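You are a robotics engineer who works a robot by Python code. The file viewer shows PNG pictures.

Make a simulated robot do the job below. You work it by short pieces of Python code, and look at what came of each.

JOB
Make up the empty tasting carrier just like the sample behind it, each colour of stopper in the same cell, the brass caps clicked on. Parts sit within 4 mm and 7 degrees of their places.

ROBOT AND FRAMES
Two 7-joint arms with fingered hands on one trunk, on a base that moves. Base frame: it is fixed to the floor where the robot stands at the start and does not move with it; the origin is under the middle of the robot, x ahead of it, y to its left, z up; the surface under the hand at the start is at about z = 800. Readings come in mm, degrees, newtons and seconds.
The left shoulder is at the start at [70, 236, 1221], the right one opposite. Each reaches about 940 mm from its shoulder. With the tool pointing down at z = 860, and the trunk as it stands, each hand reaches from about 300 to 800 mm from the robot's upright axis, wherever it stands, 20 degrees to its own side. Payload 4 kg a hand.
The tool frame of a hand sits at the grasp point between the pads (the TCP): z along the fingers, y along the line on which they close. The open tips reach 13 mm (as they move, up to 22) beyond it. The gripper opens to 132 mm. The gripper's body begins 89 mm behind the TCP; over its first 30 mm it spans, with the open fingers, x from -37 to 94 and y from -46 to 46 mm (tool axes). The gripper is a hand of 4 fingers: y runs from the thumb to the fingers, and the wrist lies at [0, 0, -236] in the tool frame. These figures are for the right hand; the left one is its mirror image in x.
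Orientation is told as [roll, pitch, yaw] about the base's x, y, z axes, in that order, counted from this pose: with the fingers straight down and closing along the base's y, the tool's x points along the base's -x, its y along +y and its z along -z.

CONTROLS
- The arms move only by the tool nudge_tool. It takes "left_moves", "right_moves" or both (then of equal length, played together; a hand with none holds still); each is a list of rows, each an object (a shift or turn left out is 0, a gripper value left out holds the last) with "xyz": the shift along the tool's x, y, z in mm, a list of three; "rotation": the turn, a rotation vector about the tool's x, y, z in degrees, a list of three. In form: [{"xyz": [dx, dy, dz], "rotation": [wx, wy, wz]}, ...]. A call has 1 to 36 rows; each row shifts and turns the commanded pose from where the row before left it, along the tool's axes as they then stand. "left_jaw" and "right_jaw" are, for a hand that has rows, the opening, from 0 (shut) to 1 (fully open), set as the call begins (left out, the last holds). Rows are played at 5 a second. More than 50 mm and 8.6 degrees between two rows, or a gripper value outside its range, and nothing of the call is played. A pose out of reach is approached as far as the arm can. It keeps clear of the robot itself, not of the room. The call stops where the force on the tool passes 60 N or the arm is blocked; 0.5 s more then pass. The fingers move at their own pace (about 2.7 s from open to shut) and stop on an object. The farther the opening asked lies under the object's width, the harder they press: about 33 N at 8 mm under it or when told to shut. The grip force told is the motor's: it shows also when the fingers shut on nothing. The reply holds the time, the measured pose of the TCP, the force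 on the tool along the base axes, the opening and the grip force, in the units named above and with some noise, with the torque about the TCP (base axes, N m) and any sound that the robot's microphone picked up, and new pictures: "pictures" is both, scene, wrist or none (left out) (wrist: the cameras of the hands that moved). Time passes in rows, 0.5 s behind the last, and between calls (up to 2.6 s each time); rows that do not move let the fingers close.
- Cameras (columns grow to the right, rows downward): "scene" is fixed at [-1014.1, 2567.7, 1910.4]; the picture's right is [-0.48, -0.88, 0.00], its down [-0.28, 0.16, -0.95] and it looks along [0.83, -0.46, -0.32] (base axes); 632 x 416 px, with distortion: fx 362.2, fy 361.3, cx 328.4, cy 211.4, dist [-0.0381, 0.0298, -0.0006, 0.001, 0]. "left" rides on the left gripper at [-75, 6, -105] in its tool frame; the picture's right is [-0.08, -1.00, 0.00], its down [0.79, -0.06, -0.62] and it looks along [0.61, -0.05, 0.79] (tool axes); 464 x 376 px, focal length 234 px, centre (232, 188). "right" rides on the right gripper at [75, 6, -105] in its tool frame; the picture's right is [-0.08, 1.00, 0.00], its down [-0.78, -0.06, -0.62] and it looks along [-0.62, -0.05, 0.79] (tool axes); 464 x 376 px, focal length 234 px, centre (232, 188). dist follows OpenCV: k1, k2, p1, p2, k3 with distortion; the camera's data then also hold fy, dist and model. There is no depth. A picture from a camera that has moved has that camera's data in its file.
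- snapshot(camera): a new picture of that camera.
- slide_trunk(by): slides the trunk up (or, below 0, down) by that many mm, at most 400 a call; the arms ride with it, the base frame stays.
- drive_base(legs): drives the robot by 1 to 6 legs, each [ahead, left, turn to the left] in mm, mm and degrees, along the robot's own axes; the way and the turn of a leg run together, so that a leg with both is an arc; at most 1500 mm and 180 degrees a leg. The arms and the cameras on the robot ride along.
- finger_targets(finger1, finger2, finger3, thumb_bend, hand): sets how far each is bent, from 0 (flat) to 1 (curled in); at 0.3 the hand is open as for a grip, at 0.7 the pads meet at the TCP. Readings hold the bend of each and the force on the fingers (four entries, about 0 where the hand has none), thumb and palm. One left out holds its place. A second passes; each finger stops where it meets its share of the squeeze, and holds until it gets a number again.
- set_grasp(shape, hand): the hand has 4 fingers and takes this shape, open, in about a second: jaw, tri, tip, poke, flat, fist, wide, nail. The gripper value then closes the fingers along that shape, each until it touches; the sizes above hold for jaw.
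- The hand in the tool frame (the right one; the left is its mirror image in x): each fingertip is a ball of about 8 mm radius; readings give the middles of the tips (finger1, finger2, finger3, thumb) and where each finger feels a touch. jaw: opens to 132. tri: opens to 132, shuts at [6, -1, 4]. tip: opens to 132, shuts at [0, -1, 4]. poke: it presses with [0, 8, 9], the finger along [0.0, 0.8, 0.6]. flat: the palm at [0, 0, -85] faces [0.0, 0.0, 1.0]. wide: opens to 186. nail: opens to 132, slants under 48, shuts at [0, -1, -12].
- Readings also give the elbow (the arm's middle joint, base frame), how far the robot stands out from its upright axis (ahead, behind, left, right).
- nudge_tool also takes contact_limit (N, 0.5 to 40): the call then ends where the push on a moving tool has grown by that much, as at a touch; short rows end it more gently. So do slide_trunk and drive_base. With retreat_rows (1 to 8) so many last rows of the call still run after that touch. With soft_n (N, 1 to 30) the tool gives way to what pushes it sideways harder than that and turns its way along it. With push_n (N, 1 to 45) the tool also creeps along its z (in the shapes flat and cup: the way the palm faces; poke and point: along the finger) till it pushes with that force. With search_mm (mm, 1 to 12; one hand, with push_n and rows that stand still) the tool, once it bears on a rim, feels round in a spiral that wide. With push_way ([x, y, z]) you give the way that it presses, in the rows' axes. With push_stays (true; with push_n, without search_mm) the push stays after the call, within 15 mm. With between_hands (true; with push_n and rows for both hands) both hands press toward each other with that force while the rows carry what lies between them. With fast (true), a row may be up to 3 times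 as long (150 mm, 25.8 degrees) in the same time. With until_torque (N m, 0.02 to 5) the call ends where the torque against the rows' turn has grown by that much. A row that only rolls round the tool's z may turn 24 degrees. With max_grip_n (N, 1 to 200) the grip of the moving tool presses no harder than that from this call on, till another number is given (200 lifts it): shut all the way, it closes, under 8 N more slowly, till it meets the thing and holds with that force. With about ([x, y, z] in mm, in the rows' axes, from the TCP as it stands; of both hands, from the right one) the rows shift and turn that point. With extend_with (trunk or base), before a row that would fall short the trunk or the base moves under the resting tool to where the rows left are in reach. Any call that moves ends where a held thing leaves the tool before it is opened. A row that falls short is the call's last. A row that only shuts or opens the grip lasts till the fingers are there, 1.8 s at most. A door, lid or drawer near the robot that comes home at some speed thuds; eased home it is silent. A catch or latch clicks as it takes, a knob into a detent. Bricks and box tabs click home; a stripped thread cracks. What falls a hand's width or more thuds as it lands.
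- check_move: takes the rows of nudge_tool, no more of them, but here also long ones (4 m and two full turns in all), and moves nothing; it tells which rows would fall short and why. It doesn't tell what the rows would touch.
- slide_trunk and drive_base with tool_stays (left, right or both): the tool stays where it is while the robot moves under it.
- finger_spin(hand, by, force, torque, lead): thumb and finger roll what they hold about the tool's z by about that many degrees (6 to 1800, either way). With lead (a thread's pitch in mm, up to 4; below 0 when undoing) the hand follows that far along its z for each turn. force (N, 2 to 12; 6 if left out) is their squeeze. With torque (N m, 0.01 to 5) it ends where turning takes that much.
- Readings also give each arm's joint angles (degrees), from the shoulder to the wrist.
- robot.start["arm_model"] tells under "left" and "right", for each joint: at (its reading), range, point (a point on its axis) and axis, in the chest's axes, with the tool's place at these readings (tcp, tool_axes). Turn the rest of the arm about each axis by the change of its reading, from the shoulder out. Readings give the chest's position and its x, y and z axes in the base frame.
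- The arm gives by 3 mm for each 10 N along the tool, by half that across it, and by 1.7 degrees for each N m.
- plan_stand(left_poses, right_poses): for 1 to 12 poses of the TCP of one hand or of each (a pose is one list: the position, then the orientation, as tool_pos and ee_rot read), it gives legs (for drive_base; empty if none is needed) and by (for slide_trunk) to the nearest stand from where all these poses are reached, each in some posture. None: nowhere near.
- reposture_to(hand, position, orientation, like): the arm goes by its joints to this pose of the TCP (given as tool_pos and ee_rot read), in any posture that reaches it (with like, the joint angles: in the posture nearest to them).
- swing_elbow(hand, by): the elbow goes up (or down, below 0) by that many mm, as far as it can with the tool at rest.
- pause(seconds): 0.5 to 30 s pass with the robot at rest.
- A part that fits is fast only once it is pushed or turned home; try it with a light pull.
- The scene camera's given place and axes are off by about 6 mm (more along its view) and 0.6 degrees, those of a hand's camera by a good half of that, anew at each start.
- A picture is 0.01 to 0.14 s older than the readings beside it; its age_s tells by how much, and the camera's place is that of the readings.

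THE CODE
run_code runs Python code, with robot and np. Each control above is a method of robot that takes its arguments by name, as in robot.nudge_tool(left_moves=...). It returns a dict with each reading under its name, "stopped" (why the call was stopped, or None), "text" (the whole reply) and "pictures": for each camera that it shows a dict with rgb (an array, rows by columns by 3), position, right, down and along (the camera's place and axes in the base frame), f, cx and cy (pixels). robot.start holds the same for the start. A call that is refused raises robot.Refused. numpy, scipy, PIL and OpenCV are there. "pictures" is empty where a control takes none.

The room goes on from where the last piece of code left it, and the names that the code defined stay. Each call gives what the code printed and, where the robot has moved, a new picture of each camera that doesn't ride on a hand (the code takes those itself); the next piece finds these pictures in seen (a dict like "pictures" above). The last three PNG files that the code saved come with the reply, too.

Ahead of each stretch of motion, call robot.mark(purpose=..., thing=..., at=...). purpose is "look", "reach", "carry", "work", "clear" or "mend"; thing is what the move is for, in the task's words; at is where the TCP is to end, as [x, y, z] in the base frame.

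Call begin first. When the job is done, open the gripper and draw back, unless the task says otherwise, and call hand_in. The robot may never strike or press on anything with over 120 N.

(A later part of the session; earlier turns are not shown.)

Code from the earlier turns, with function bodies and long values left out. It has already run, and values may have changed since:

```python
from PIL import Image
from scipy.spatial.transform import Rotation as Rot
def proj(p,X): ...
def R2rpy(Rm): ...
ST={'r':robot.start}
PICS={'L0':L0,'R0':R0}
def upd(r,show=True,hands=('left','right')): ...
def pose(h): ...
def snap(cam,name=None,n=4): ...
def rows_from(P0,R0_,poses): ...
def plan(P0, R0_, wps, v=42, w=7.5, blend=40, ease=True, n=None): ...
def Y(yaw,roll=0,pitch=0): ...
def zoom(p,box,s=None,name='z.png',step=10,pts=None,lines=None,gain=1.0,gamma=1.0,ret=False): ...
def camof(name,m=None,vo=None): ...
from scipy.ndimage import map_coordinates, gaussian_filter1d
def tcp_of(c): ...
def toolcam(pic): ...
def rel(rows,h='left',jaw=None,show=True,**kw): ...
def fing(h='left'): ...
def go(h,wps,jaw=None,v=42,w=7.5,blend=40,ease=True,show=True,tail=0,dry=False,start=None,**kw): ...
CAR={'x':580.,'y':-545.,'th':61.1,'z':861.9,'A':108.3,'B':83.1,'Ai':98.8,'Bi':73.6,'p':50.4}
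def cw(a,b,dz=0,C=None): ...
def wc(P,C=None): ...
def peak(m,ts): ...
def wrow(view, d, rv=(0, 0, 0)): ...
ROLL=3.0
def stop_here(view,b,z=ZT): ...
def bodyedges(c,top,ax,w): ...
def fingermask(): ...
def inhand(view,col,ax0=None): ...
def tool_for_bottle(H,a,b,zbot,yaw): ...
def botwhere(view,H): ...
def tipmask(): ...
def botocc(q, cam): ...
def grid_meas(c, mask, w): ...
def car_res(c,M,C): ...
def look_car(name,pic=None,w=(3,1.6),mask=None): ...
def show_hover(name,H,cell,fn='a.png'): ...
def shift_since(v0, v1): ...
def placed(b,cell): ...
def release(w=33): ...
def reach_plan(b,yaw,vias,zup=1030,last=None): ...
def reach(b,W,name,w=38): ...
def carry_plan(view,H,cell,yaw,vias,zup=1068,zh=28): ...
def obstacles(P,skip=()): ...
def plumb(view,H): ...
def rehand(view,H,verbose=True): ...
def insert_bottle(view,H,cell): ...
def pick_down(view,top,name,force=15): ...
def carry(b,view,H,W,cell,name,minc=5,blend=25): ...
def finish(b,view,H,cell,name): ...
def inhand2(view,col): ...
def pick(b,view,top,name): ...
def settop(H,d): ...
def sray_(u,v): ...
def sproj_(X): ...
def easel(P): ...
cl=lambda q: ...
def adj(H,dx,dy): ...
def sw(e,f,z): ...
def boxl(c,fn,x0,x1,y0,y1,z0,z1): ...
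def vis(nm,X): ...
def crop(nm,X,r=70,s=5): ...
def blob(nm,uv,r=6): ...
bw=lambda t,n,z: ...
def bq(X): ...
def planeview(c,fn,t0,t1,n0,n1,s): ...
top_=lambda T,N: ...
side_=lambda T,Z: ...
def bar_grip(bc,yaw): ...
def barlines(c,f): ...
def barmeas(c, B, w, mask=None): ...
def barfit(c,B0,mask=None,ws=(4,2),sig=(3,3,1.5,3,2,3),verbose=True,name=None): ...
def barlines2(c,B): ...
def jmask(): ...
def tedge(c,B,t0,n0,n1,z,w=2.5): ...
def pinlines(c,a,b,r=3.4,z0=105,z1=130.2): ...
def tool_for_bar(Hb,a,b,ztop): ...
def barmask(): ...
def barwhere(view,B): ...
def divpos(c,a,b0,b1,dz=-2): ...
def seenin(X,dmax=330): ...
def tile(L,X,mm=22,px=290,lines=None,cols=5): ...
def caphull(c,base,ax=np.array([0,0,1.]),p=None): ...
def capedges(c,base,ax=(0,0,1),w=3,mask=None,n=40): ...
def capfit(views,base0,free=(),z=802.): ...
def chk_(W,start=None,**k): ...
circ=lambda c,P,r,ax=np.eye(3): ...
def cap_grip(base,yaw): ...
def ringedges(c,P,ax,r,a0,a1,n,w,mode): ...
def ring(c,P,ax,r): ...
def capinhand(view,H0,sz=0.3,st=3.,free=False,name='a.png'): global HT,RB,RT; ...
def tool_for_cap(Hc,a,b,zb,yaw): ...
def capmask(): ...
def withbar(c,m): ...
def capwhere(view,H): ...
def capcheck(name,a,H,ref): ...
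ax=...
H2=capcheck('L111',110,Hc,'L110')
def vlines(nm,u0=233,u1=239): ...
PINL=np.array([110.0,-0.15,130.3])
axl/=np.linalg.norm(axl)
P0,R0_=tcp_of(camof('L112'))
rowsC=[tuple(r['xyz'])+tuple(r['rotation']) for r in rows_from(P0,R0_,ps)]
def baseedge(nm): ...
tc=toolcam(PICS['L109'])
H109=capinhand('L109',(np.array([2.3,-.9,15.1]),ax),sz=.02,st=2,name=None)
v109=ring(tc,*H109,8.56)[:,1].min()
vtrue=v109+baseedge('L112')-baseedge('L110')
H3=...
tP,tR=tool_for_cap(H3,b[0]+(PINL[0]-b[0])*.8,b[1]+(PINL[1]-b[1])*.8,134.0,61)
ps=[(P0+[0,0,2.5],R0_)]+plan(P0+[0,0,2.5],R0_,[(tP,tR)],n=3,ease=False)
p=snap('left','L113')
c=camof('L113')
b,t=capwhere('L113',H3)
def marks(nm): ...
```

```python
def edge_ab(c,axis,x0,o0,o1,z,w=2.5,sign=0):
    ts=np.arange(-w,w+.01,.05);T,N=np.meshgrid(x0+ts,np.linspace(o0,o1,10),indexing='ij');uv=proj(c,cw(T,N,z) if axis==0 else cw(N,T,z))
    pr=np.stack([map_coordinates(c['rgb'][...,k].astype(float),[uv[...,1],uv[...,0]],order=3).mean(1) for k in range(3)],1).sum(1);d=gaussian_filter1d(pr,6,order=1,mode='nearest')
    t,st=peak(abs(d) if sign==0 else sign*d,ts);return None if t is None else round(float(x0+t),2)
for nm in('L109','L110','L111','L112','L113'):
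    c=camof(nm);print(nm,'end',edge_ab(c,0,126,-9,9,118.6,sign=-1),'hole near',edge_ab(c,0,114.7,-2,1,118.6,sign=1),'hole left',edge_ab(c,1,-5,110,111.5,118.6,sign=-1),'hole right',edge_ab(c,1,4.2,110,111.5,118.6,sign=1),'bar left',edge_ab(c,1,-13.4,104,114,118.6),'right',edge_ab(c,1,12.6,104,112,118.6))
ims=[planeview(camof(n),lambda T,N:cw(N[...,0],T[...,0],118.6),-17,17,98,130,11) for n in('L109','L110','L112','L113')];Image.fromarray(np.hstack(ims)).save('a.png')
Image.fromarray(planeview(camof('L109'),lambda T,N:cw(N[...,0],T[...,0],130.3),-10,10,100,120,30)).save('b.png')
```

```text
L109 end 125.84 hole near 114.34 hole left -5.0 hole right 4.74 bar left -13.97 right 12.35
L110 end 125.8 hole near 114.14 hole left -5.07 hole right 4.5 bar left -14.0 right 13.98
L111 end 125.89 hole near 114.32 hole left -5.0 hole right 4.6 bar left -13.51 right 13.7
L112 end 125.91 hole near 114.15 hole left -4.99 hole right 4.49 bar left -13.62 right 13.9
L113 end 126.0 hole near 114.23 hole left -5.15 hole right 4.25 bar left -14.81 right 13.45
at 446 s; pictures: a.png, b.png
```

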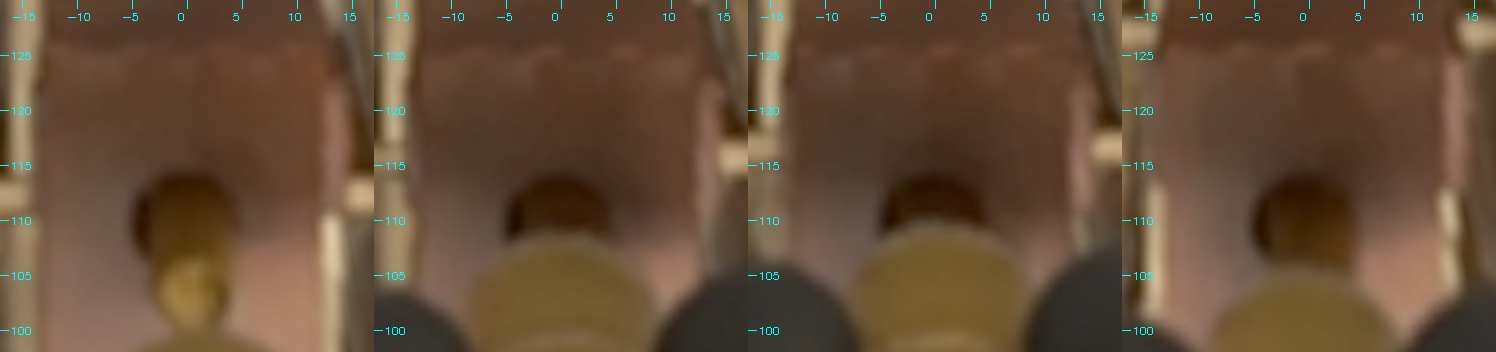

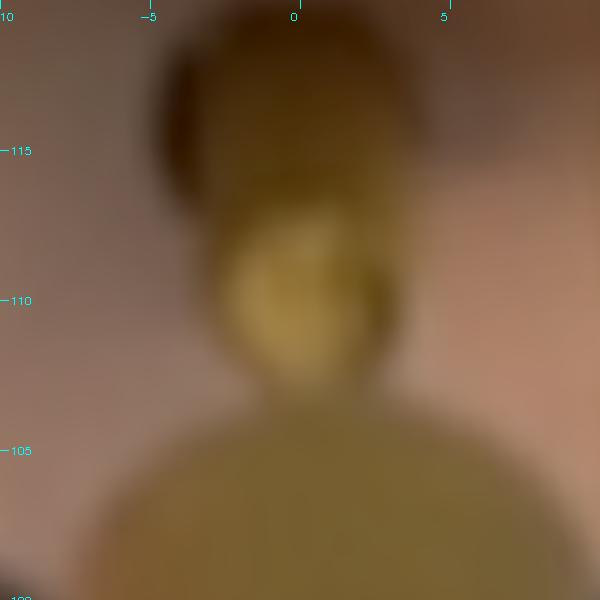

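```python
rel([wrow('L113',(0.5,0.6,-1.3)),wrow('L113',(0,0,-1.0))],contact_limit=2)
p=snap('left','L114');look_car('L114',pic=p,mask=withbar(camof('L114'),capmask()));c=camof('L114');b,t=capwhere('L114',H3);marks('L114')
print('end',edge_ab(c,0,126,-9,9,118.6,sign=-1),'hole near',edge_ab(c,0,114.7,-2,1,118.6,sign=1),'hole left',edge_ab(c,1,-5,110,111.5,118.6,sign=-1),'hole right',edge_ab(c,1,4.2,110,111.5,118.6,sign=1))
zoom(p,(205,140,270,210),12,'a.png',step=10,lines=pinlines(c,110.1,.1,3.5,118.6,130.3)+[cl(ring(toolcam(p),*H3,8.56))],gamma=.7)
```

```text
t 446.3 stopped None base [157.4, -255.2, -17.6] chest [161.8, -261.9, 1388.3]
left pos [629.8, -444.4, 1012.2] rot [4.0, 7.5, 61.0] F [-0.3, 1.0, -0.7] T [-0.02, 0.01, -0.01] w 13.4 gf 8.8 q [96.4, 7.2, -111.4, 85.8, -64.3, 14.1, -21.8]
  >> left joints allow a turn about the tool's z of: [170.0, -200.0]
L114 n [6, 11] med 0.07 voff [ 1.72  0.14  1.28 -0.    0.01  0.  ]
cap base [110.54  -0.34 131.95] top [110.58  -0.25 151.54]
L114 top edge 188.69212474680594 groove 173.97618257519812
end 126.17 hole near 114.34 hole left -5.35 hole right 4.06
at 446 s; pictures: scene, a.png
```

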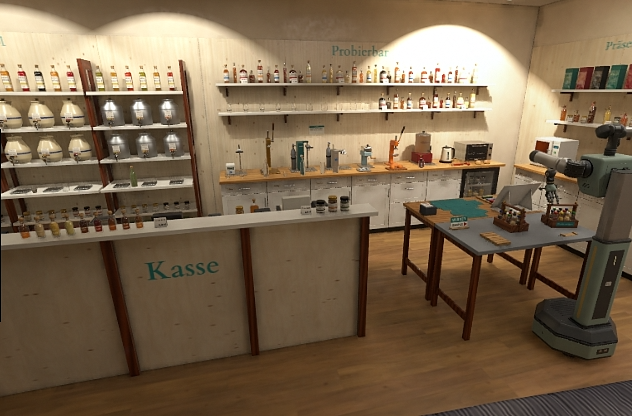

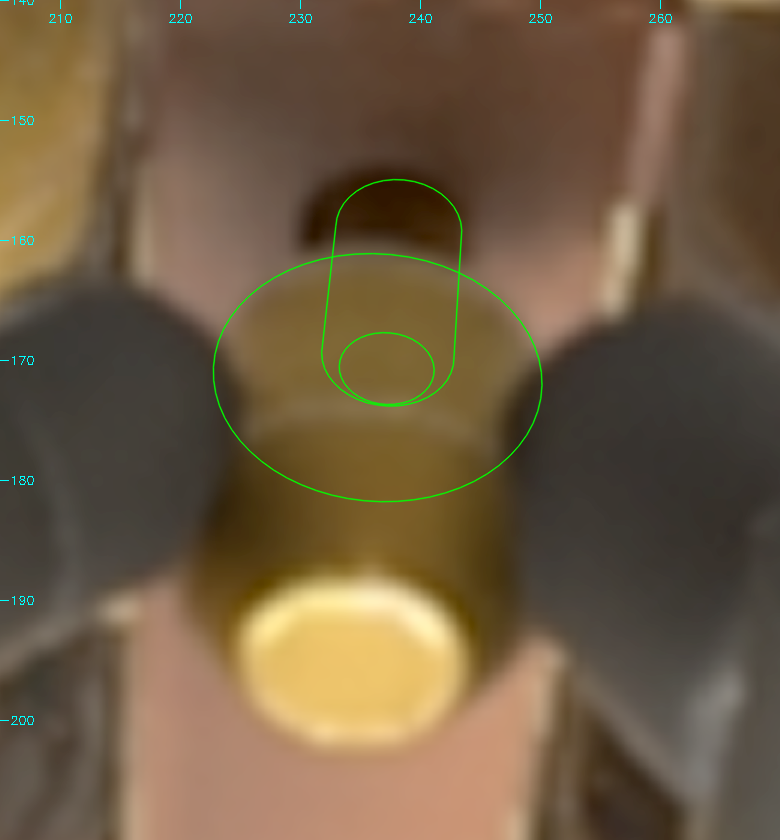

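```python
robot.mark(purpose='carry',thing='brass cap',at=[float(a) for a in pose('left')[0]-[0,0,12]])
rel([wrow('L114',(0,0,-0.8))]*4+[wrow('L114',(0,0,-1.3))]*6,contact_limit=1.8);fing();print(ST['r']['left_touch'])
p=snap('left','L115');look_car('L115',pic=p,mask=withbar(camof('L115'),capmask()));c=camof('L115');b,t=capwhere('L115',H3);marks('L115')
Image.fromarray(np.hstack([zoom(PICS[n],(205,135,270,210),10,step=10,lines=[cl(ring(toolcam(p),*H3,8.56))],gamma=.7,ret=True) for n in('L114','L115')])).save('a.png')
```

```text
t 448.6 stopped None base [157.4, -255.2, -17.6] chest [161.8, -262.0, 1388.4]
left pos [630.6, -443.9, 1000.2] rot [4.0, 7.5, 61.0] F [-0.2, -0.1, -0.1] T [-0.01, -0.01, 0.0] w 13.4 gf 8.9 q [95.3, 6.9, -112.0, 85.1, -63.6, 13.4, -22.3]
  >> left joints allow a turn about the tool's z of: [170.0, -200.0]
tips [[-23.6, 77.3, 4.7], [0.7, 13.3, 5.3], [23.1, 77.3, 5.6], [-0.2, -14.9, 3.0]] ff [0.1, 7.4, 0.1, 0.0, 7.5, 0.0] bend [0.27, 0.67, 0.27, 0.66]
[None, [2.1, 7.8, 3.6], None, [1.6, -8.8, 1.7]]
L115 n [6, 11] med 0.08 voff [-0.03  1.32  0.36 -0.01  0.01 -0.02]
cap base [110.55   0.08 120.91] top [110.55   0.2  140.5 ]
L115 top edge 188.59743781231853 groove 173.9639842455334
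at 449 s; pictures: scene, a.png
```

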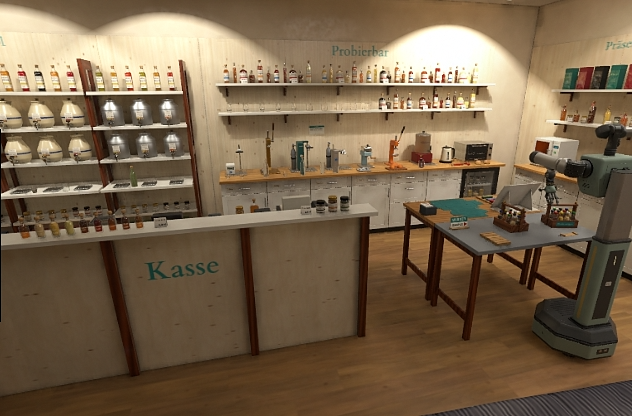

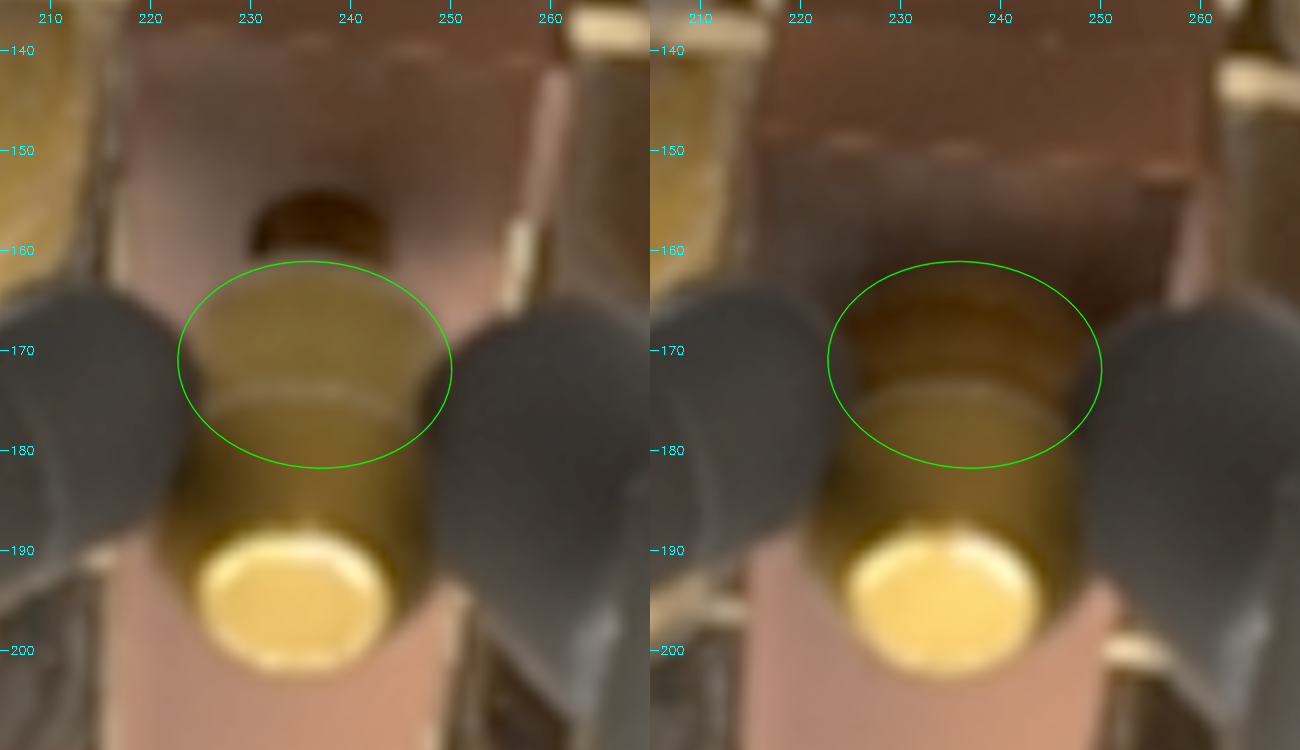

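```python
P,Rt=tcp_of(camof('L115'));pin=wc(P+Rt@np.array([0,-1,4.3]));d=np.array([110.1,0.1,129.3])-pin;print(pin,d)
robot.mark(purpose='mend',thing='brass cap',at=[float(a) for a in P+cw(*d)-cw(0,0,0)])
d=d*[.88,.7,.85]
rel([(0,0,0)]*2+[wrow('L115',d/2)]*2,jaw=23/132);fing()
p=snap('left','L116');look_car('L116',pic=p,mask=withbar(camof('L116'),capmask()));c=camof('L116');P,Rt=tcp_of(c);print('pinch line at',wc(P+Rt@np.array([0,-1,4.3])))
zoom(p,(200,130,275,210),11,'a.png',step=10,lines=[cl(caphull(c,cw(110.1,.1,119.5)))],gamma=.7)
```

```text
[114.61   0.55 131.26] [-4.51 -0.45 -1.96]
t 450.6 stopped None base [157.4, -255.2, -17.6] chest [161.7, -262.1, 1388.4]
left pos [628.8, -446.8, 999.9] rot [4.0, 7.5, 60.9] F [-0.6, -0.3, 0.3] T [-0.02, 0.01, 0.0] w 23.1 gf 0.2 q [95.1, 6.4, -111.9, 84.7, -63.6, 13.3, -22.1]
  >> left joints allow a turn about the tool's z of: [170.0, -200.0]
tips [[-24.1, 102.6, -12.6], [0.4, 18.8, 6.2], [22.5, 102.0, -10.4], [-0.7, -20.7, 2.9]] ff [0.0, 0.0, 0.1, 0.0, 0.1, 0.1] bend [0.0, 0.63, 0.01, 0.63]
L116 n [6, 10] med 0.06 voff [-0.16  0.53  0.92 -0.01  0.01 -0.02]
pinch line at [110.58   0.2  129.54]
at 451 s; pictures: scene, a.png
```

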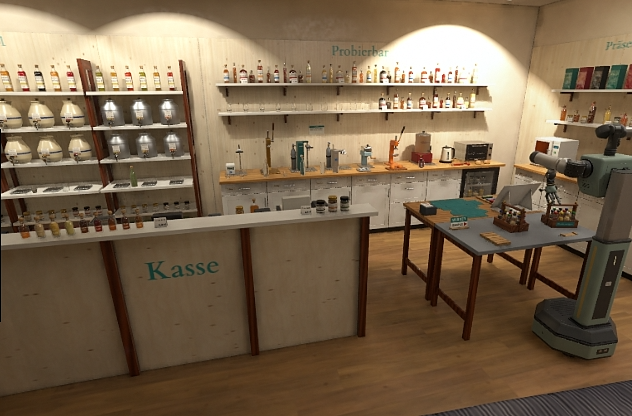

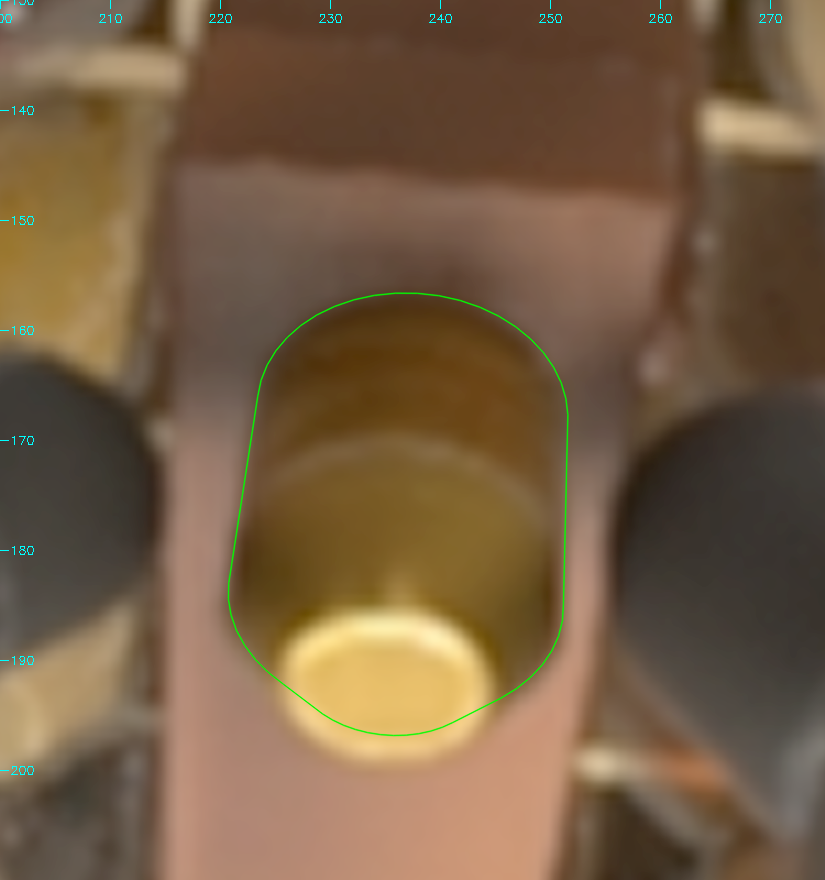

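```python
robot.mark(purpose='work',thing='brass cap',at=[float(a) for a in pose('left')[0]-[0,0,2]])
rel([(0,0,0)]*4,jaw=0,max_grip_n=28);fing();print(ST['r']['left_touch'])
assert ST['r']['left_grasp_force']>18
rel([wrow('L116',(0,0,-1.0))]*14,contact_limit=22);fing();print(ST['r']['left_touch'])
p=snap('left','L117');look_car('L117',pic=p,mask=withbar(camof('L117'),capmask()));c=camof('L117');P,Rt=tcp_of(c);print('pinch line at',wc(P+Rt@np.array([0,-1,4.3])))
zoom(p,(200,130,275,210),11,'a.png',step=10,lines=[cl(caphull(c,cw(110.1,.1,118.6)))],gamma=.7)
```

```text
t 452.5 stopped None base [157.4, -255.2, -17.6] chest [163.6, -260.7, 1388.7]
left pos [631.5, -446.1, 999.0] rot [4.1, 7.3, 61.0] F [1.7, 3.4, 0.1] T [0.01, -0.02, 0.01] w 14.7 gf 27.8 q [95.0, 6.4, -112.0, 84.6, -63.6, 13.3, -22.1]
  >> left joints allow a turn about the tool's z of: [170.0, -200.0]
tips [[-23.2, 82.4, 1.5], [0.1, 10.8, 4.7], [23.6, 82.2, 1.8], [-0.4, -14.7, 1.1]] ff [0.0, 23.9, 0.1, 0.0, 23.2, 0.0] bend [0.22, 0.68, 0.22, 0.65]
[None, [1.7, 8.8, 3.7], None, [1.7, -9.0, 2.0]]
t 455.7 stopped stopped in row 13 (left hand): the force on the tool changed by as much as was asked; the commanded pose now lies on the row's line, as far along as the tool got base [157.5, -255.3, -17.6] chest [163.1, -260.3, 1388.5]
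left pos [630.5, -444.2, 996.4] rot [4.2, 7.3, 61.0] F [0.8, 3.0, 3.3] T [0.05, 0.04, 0.01] w 15.5 gf 28.1 q [94.8, 6.3, -112.0, 84.2, -63.7, 13.3, -22.5]
  >> left joints allow a turn about the tool's z of: [170.0, -200.0]
  >> stopped in row 13 (left hand): the force on the tool changed by as much as was asked; the commanded pose now lies on the row's line, as far along as the tool got
tips [[-22.8, 78.2, 2.9], [0.1, 10.8, 4.7], [22.9, 78.5, 3.8], [-0.4, -14.7, 1.1]] ff [0.0, 28.5, 0.1, 0.0, 24.2, 0.1] bend [0.26, 0.68, 0.27, 0.65]
[None, [0.9, 7.7, 5.5], None, [2.6, -9.2, 1.8]]
L117 n [6, 10] med 0.1 voff [-0.51 -0.64  0.49  0.    0.   -0.03]
pinch line at [113.04   0.44 127.42]
at 456 s; pictures: scene, a.png
```

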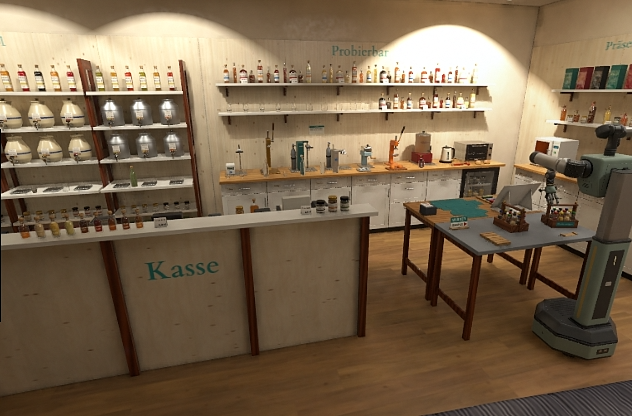

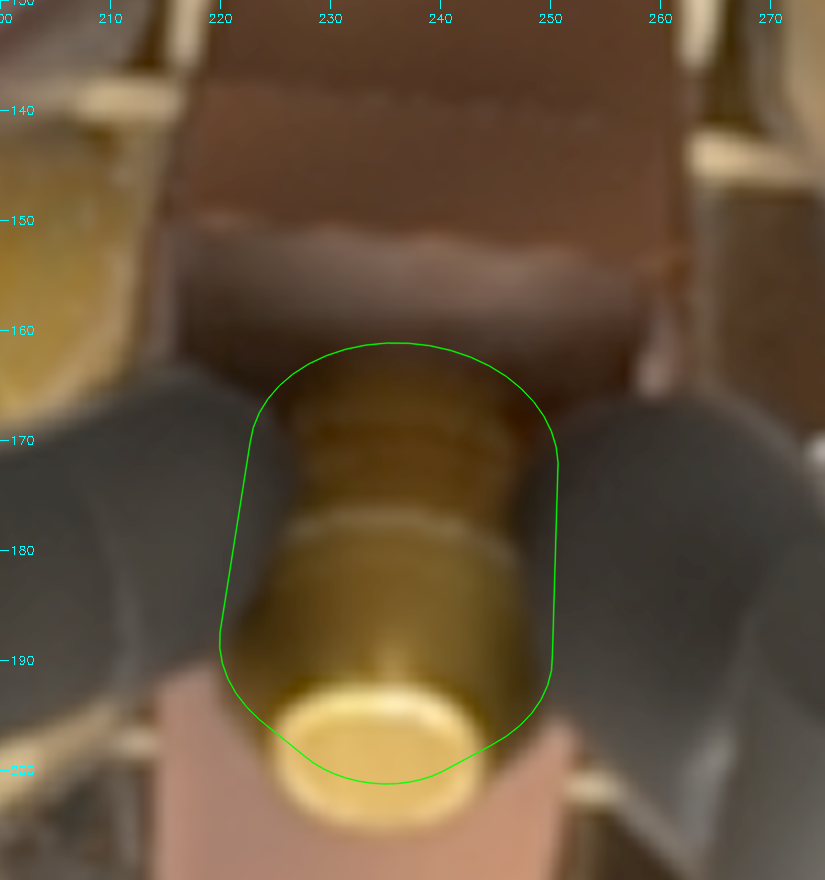

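```python
P,Rt=tcp_of(camof('L117'));tR=Y(61,ROLL);tP=cw(110.1,0.1,155.5)-tR@np.array([0,-1,4.3])
robot.mark(purpose='mend',thing='brass cap',at=[float(a) for a in tP])
Pm=P+(cw(-2.0,-0.2,12)-cw(0,0,0))
ps=[(P,Rt),(P,Rt),(Pm,Rot.from_rotvec(Rot.from_matrix(tR@Rt.T).as_rotvec()*.3).as_matrix()@Rt)];ps+=plan(*ps[-1],[(tP,tR)],n=2,ease=False)
rel([tuple(r['xyz'])+tuple(r['rotation']) for r in rows_from(P,Rt,ps)],jaw=25/132);fing()
p=snap('left','L118');look_car('L118',pic=p,mask=withbar(camof('L118'),capmask()));c=camof('L118');P,Rt=tcp_of(c);print('pinch line at',wc(P+Rt@np.array([0,-1,4.3])))
Image.fromarray(np.hstack([zoom(PICS[n],(205,115,270,195),10,step=10,lines=[cl(caphull(camof(n),cw(a,.1,118.6))),circ(camof(n),cw(a,.1,138.2),5)],gamma=.7,ret=True) for n,a in(('L104',-109.8),('L118',110.1))])).save('a.png')
```

```text
t 458.8 stopped None base [157.4, -255.2, -17.6] chest [162.6, -262.7, 1388.6]
left pos [626.6, -450.1, 1024.0] rot [2.4, -0.1, 60.9] F [0.1, -1.0, -0.2] T [0.0, -0.02, 0.02] w 25.7 gf 0.0 q [98.9, 0.9, -111.8, 84.2, -70.1, 13.1, -18.1]
  >> left joints allow a turn about the tool's z of: [170.0, -190.0]
  >> heard: snap
tips [[-22.1, 103.2, -11.9], [-0.5, 19.4, 5.0], [23.1, 103.0, -11.9], [0.0, -21.8, 2.6]] ff [0.0, 0.0, 0.0, 0.1, 0.1, 0.0] bend [0.0, 0.63, 0.01, 0.62]
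L118 n [6, 10] med 0.05 voff [-0.47  0.53  0.58 -0.01 -0.01 -0.01]
pinch line at [107.88  -0.78 154.68]
at 459 s; pictures: scene, a.png
```

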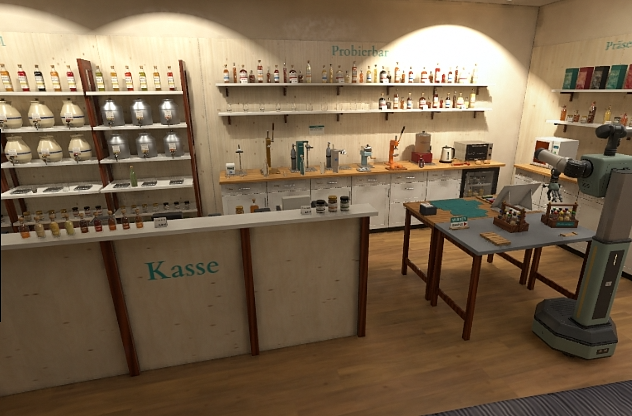

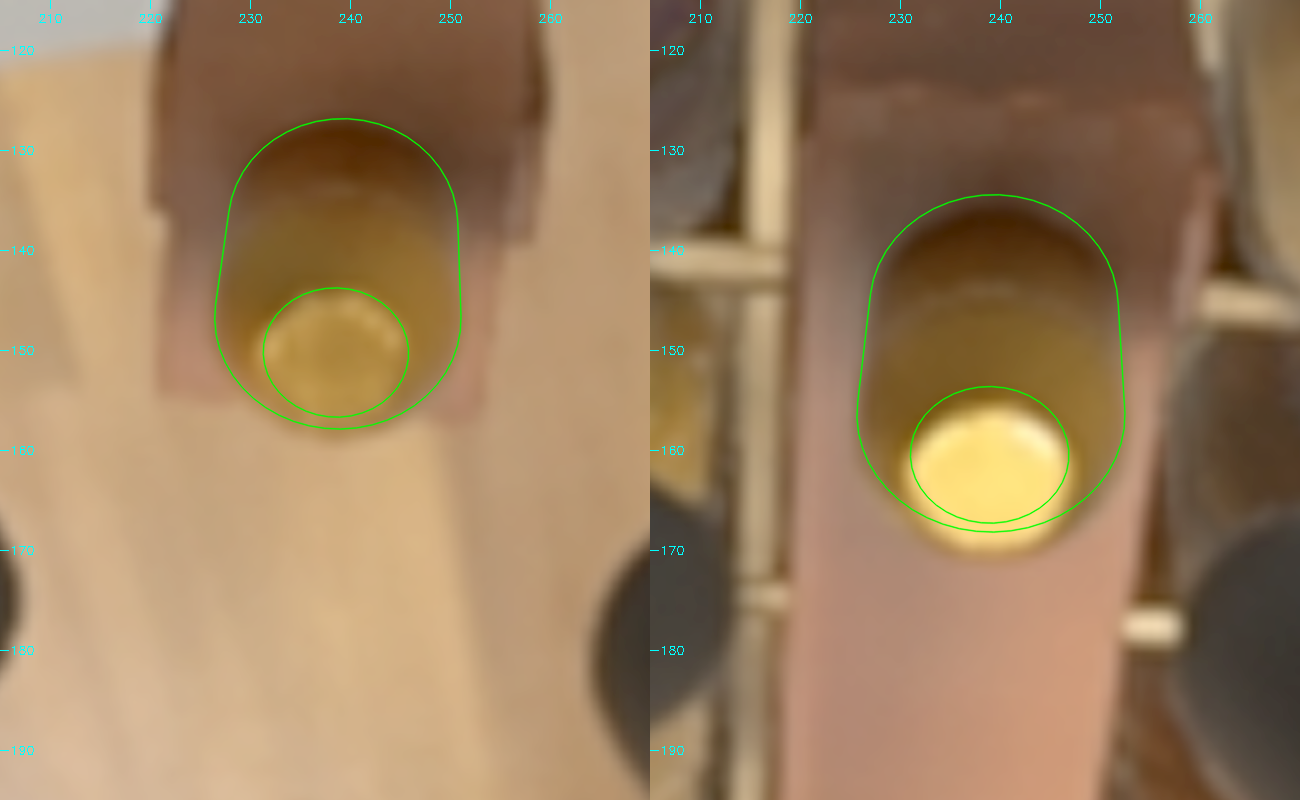

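```python
def capz(nm,axy,zb):
    # heights of the groove and of the top edge on the side that faces the camera
    c=camof(nm);d=c['position'][:2]-axy;d/=np.linalg.norm(d);n=np.array([-d[1],d[0]]);out=[]
    for r,z0,mode in((8.5,9,'g'),(5.1,19.6,'t')):
        zs=np.arange(-5,6,.05);Z,N=np.meshgrid(zb+z0+zs,np.linspace(-1.5,1.5,7),indexing='ij');rr=np.sqrt(r*r-N*N);X=np.stack([axy[0]+d[0]*rr+n[0]*N,axy[1]+d[1]*rr+n[1]*N,Z],-1);uv=proj(c,X)
        pr=np.stack([map_coordinates(c['rgb'][...,k].astype(float),[uv[...,1],uv[...,0]],order=3).mean(1) for k in range(3)],1)
        m=-gaussian_filter1d(pr[:,2],12,order=2,mode='nearest') if mode=='g' else gaussian_filter1d(pr.sum(1),10,order=1,mode='nearest');t,_=peak(m,zs);out.append(None if t is None else round(z0+t,2))
    return out,round(np.degrees(np.arctan2(np.linalg.norm(c['position'][:2]-axy),c['position'][2]-zb-12)),1)
for nm,X in(('L94',[743.44,-691.77]),('L95',[742.76,-692.36]),('L106',[697.53,42.24]),('L107',[698.04,44.45])):print(nm,'table',capz(nm,np.array(X),802))
for nm in('L100','L101','L102','L103','L104','L109','L110','L114','L118'):print(nm,'right',capz(nm,cw(-110,0,0)[:2],CAR['z']+118.6))
for nm in('L115','L116','L117','L118'):print(nm,'left',capz(nm,cw(110,0,0)[:2],CAR['z']+118.6))
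zoom(PICS['L118'],(0,0,464,376),2.4,'a.png',step=0)
```

```text
L94 table ([np.float64(11.27), np.float64(19.54)], np.float64(29.9))
L95 table ([np.float64(11.44), np.float64(19.63)], np.float64(35.7))
L106 table ([np.float64(11.67), np.float64(21.0)], np.float64(30.8))
L107 table ([np.float64(11.82), np.float64(20.75)], np.float64(35.9))
L100 right ([np.float64(12.92), np.float64(21.5)], np.float64(35.9))
L101 right ([np.float64(12.18), np.float64(20.63)], np.float64(36.4))
L102 right ([np.float64(12.34), np.float64(20.86)], np.float64(36.3))
L103 right ([np.float64(12.4), np.float64(20.95)], np.float64(36.0))
L104 right ([np.float64(11.32), np.float64(20.33)], np.float64(27.5))
L109 right ([np.float64(12.76), np.float64(20.94)], np.float64(65.6))
L110 right ([np.float64(12.66), np.float64(20.54)], np.float64(67.4))
L114 right ([np.float64(12.83), np.float64(20.78)], np.float64(70.8))
L118 right ([np.float64(12.81), np.float64(20.83)], np.float64(65.6))
L115 left ([np.float64(13.08), np.float64(21.3)], np.float64(44.2))
L116 left ([np.float64(12.99), np.float64(21.48)], np.float64(43.5))
L117 left ([np.float64(13.57), np.float64(22.13)], np.float64(44.8))
L118 left ([np.float64(13.34), np.float64(22.53)], np.float64(29.7))
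at 459 s; pictures: a.png
```

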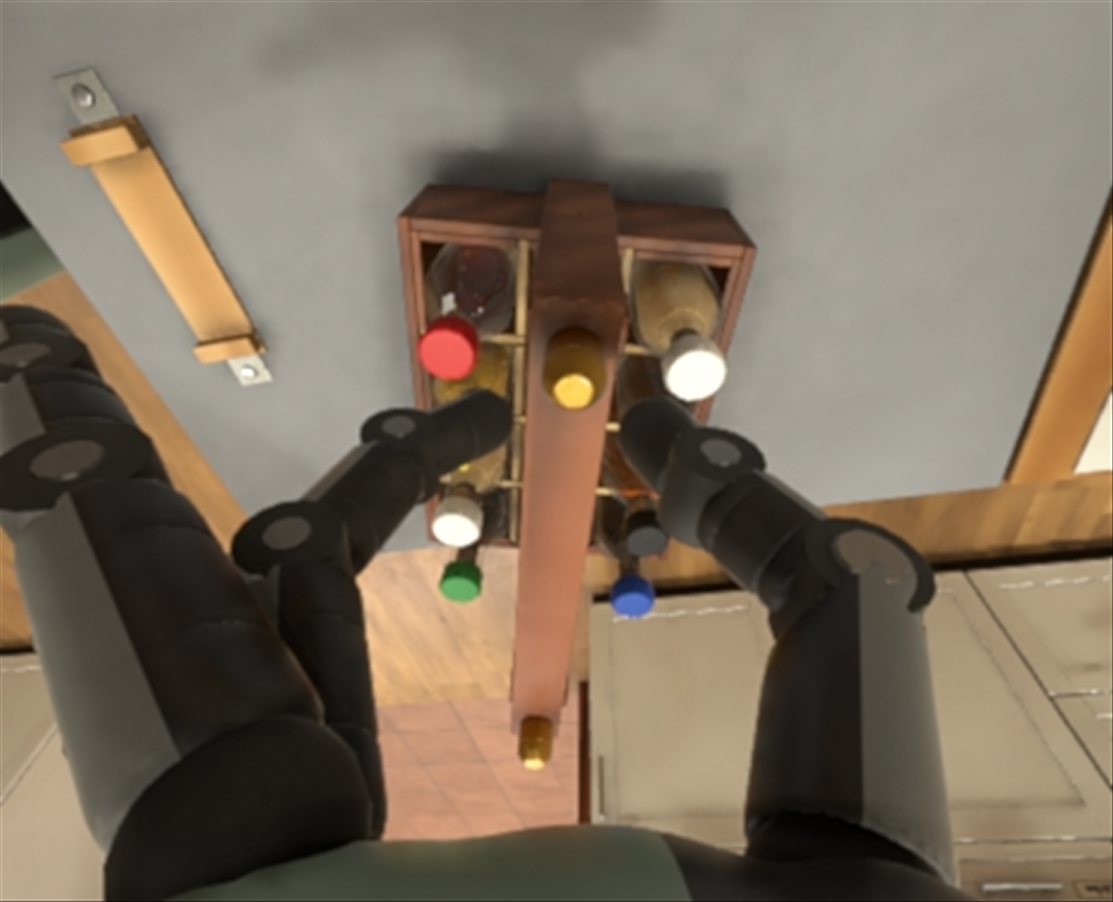

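```python
robot.mark(purpose='work',thing='brass cap',at=[float(a) for a in cw(109.4,0,134)])
rel([wrow('L118',(0.5,0.3,-5)),wrow('L118',(0.4,0.3,-5))]+[wrow('L118',(0,0,-4.7))]*3,contact_limit=3);assert not ST['r']['stopped']
p=snap('left','L119');look_car('L119',pic=p,mask=withbar(camof('L119'),capmask()));P,Rt=tcp_of(camof('L119'));pl=wc(P+Rt@np.array([0,-1,4.3]));print('pinch line at',pl,capz('L119',cw(110,0,0)[:2],CAR['z']+118.6))
assert abs(pl[0]-109.3)<1 and abs(pl[1])<1.2
rel([(0,0,0)]*4,jaw=0,max_grip_n=16);fing();print(ST['r']['left_touch'])
rel([wrow('L119',(0,0,0.8))]*3+[(0,0,0)]*2);fing()
p=snap('left','L120');look_car('L120',pic=p,mask=withbar(camof('L120'),capmask()));P,Rt=tcp_of(camof('L120'));print('pinch line at',wc(P+Rt@np.array([0,-1,4.3])),capz('L120',cw(110,0,0)[:2],CAR['z']+118.6))
Image.fromarray(np.hstack([zoom(PICS[n],(205,135,270,210),10,step=10,gamma=.7,ret=True) for n in('L119','L120')])).save('a.png')
```

```text
t 460.2 stopped None base [157.4, -255.2, -17.6] chest [162.9, -262.4, 1388.7]
left pos [628.8, -449.0, 1000.1] rot [2.4, -0.1, 60.9] F [0.4, -1.2, 0.0] T [-0.05, 0.02, -0.01] w 25.6 gf 0.1 q [96.5, 0.3, -113.2, 82.5, -68.5, 11.5, -18.9]
  >> left joints allow a turn about the tool's z of: [170.0, -200.0]
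L119 n [6, 10] med 0.06 voff [-0.6  -0.65 -0.17  0.01 -0.   -0.01]
pinch line at [109.16  -0.15 130.53] ([np.float64(13.0), np.float64(20.88)], np.float64(35.4))
t 462.3 stopped None base [157.4, -255.2, -17.6] chest [162.7, -262.4, 1388.7]
left pos [628.9, -449.3, 1000.0] rot [2.4, 0.0, 60.9] F [0.1, -0.4, -0.7] T [0.0, -0.02, -0.01] w 15.2 gf 7.4 q [96.4, 0.3, -113.3, 82.5, -68.5, 11.5, -19.0]
  >> left joints allow a turn about the tool's z of: [170.0, -200.0]
tips [[-23.3, 86.4, -0.3], [0.1, 13.1, 4.4], [22.8, 85.3, 1.0], [0.1, -17.0, 3.2]] ff [0.0, 6.6, 0.1, 0.0, 6.3, 0.1] bend [0.18, 0.67, 0.19, 0.65]
[None, [-1.5, 7.9, 5.0], None, [-0.6, -10.0, 4.4]]
t 463.8 stopped None base [157.4, -255.2, -17.6] chest [164.1, -263.5, 1388.6]
left pos [628.4, -448.8, 1001.5] rot [2.4, 0.0, 60.9] F [-0.7, -1.4, -3.4] T [-0.02, 0.01, 0.0] w 14.0 gf 16.2 q [96.5, 0.4, -113.1, 82.6, -68.6, 11.5, -18.9]
  >> left joints allow a turn about the tool's z of: [170.0, -190.0]
tips [[-23.1, 78.9, 3.6], [0.1, 12.9, 5.8], [23.1, 77.0, 3.1], [-0.3, -16.9, 3.2]] ff [0.1, 12.8, 0.0, 0.1, 12.8, 0.0] bend [0.26, 0.67, 0.26, 0.65]
L120 n [6, 10] med 0.06 voff [ 0.58  0.38 -0.6  -0.    0.01  0.  ]
pinch line at [108.56   0.33 131.37] ([np.float64(13.03), np.float64(21.21)], np.float64(34.9))
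at 464 s; pictures: scene, a.png
```

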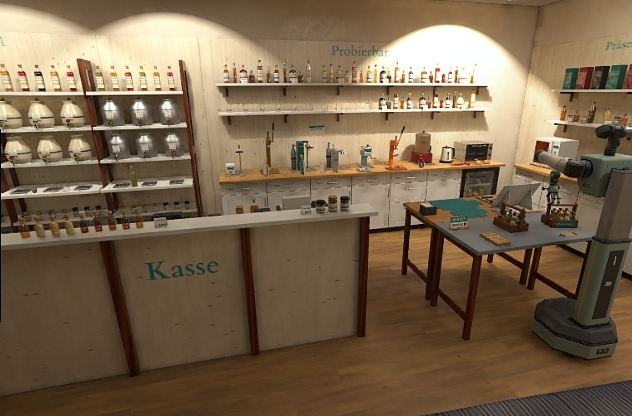

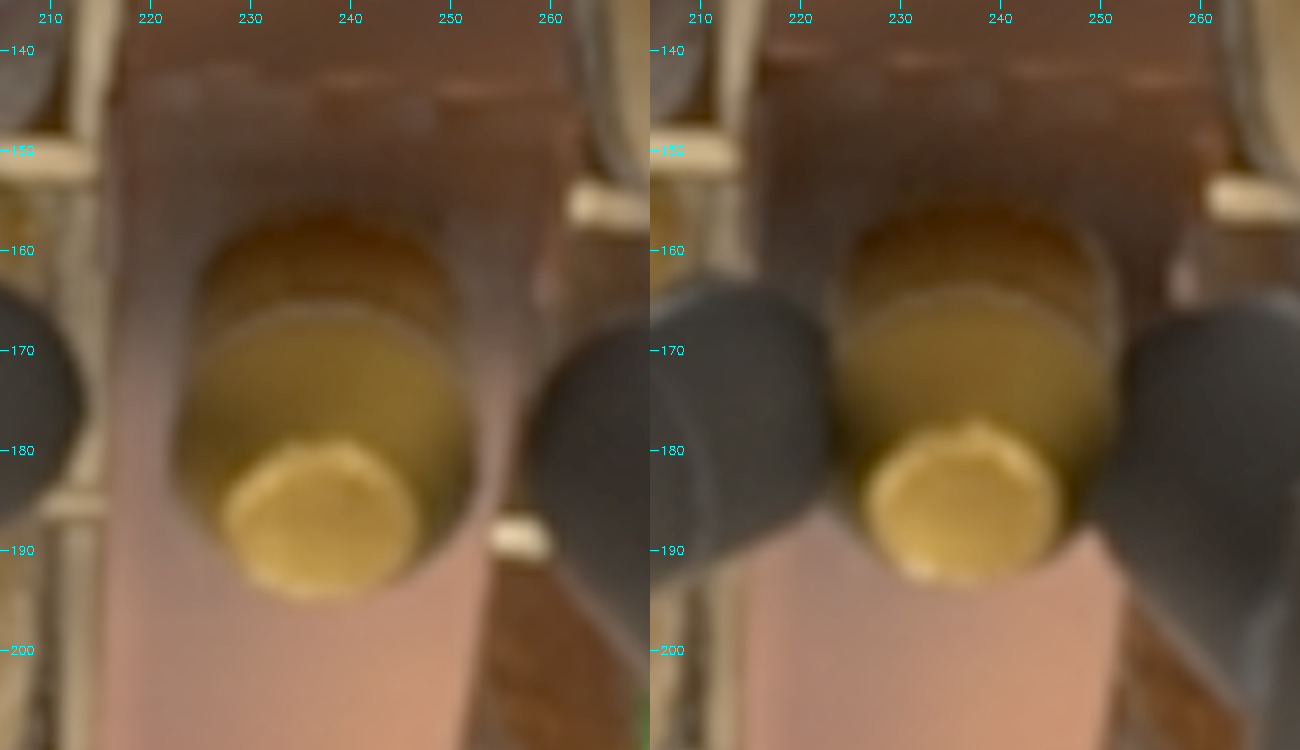

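```python
rel([wrow('L119',(0,0,0.7))]*2+[(0,0,0)]*2);fing()
p=snap('left','L121');look_car('L121',pic=p,mask=withbar(camof('L121'),capmask()));P,Rt=tcp_of(camof('L121'));print('pinch line at',wc(P+Rt@np.array([0,-1,4.3])),capz('L121',cw(110,0,0)[:2],CAR['z']+118.6))
```

```text
t 464.8 stopped None base [157.4, -255.2, -17.6] chest [163.9, -263.4, 1388.6]
left pos [628.4, -448.8, 1002.0] rot [2.4, 0.0, 60.9] F [-3.0, -0.9, -4.6] T [0.02, -0.02, 0.01] w 13.6 gf 16.5 q [96.6, 0.3, -113.1, 82.5, -68.6, 11.6, -18.9]
  >> left joints allow a turn about the tool's z of: [170.0, -190.0]
tips [[-23.1, 78.9, 3.6], [0.1, 12.9, 5.8], [23.1, 77.0, 3.1], [-0.3, -16.9, 3.2]] ff [0.1, 13.3, 0.0, 0.0, 12.1, 0.0] bend [0.27, 0.67, 0.26, 0.65]
L121 n [6, 10] med 0.06 voff [ 0.57  0.44 -0.6  -0.    0.01  0.  ]
pinch line at [108.5    0.39 131.79] ([np.float64(13.29), np.float64(21.08)], np.float64(34.8))
at 465 s; pictures: scene
```

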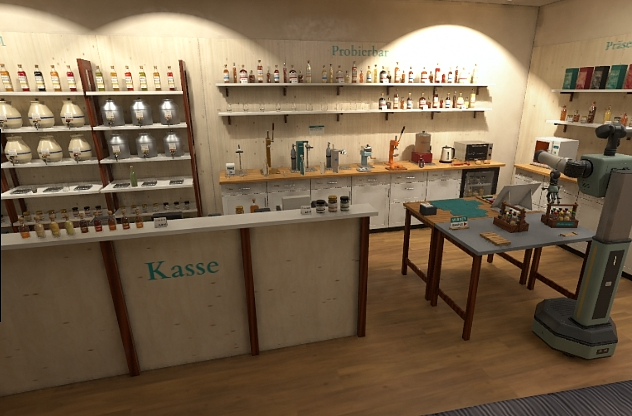

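```python
P0,R0_=pose('left');Pe=cw(170,-5,265)
robot.mark(purpose='clear',thing='brass cap',at=[float(a) for a in Pe])
W=[(P0+[0,0,45],R0_),(Pe,Y(61,0))];go('left',W,dry=True,blend=25)
rel([wrow('L121',(0,0,-2.0))]+[(0,0,0)]*2,jaw=1.0,show=False);print(ST['r']['left_grip_width'],ST['r']['left_contact_force'],[l for l in ST['r']['text'].split('\n') if 'heard' in l])
assert ST['r']['left_grip_width']>24
go('left',W,jaw=1.0,blend=25,v=36,tail=2)
p=snap('left','L122');c=camof('L122');zoom(p,(0,0,464,376),2.6,'a.png',step=0,gamma=.85)
zoom(p,(150,50,330,260),5,'b.png',step=0,gamma=.8)
```

```text
5 ['every row is in reach', 'left fingertips at the last pose, as now bent (base frame): [[596.0, -337.0, 1128.0], [642.0, -388.0, 1127.0], [574.0, -377.0, 1128.0], [667.0, -402.0, 1129.0]]']
25.0 [-0.4, -0.2, -0.1] []
t 468.5 stopped None base [157.4, -255.2, -17.6] chest [163.4, -261.9, 1387.6]
left pos [655.1, -392.2, 1129.5] rot [0.4, 0.0, 60.9] F [-1.0, 0.4, 0.4] T [-0.03, -0.02, -0.01] w 131.1 gf 0.1 q [114.6, 11.1, -113.4, 96.6, -69.1, 22.0, -17.0]
  >> left joints allow a turn about the tool's z of: [170.0, -190.0]
at 468 s; pictures: scene, a.png, b.png
```

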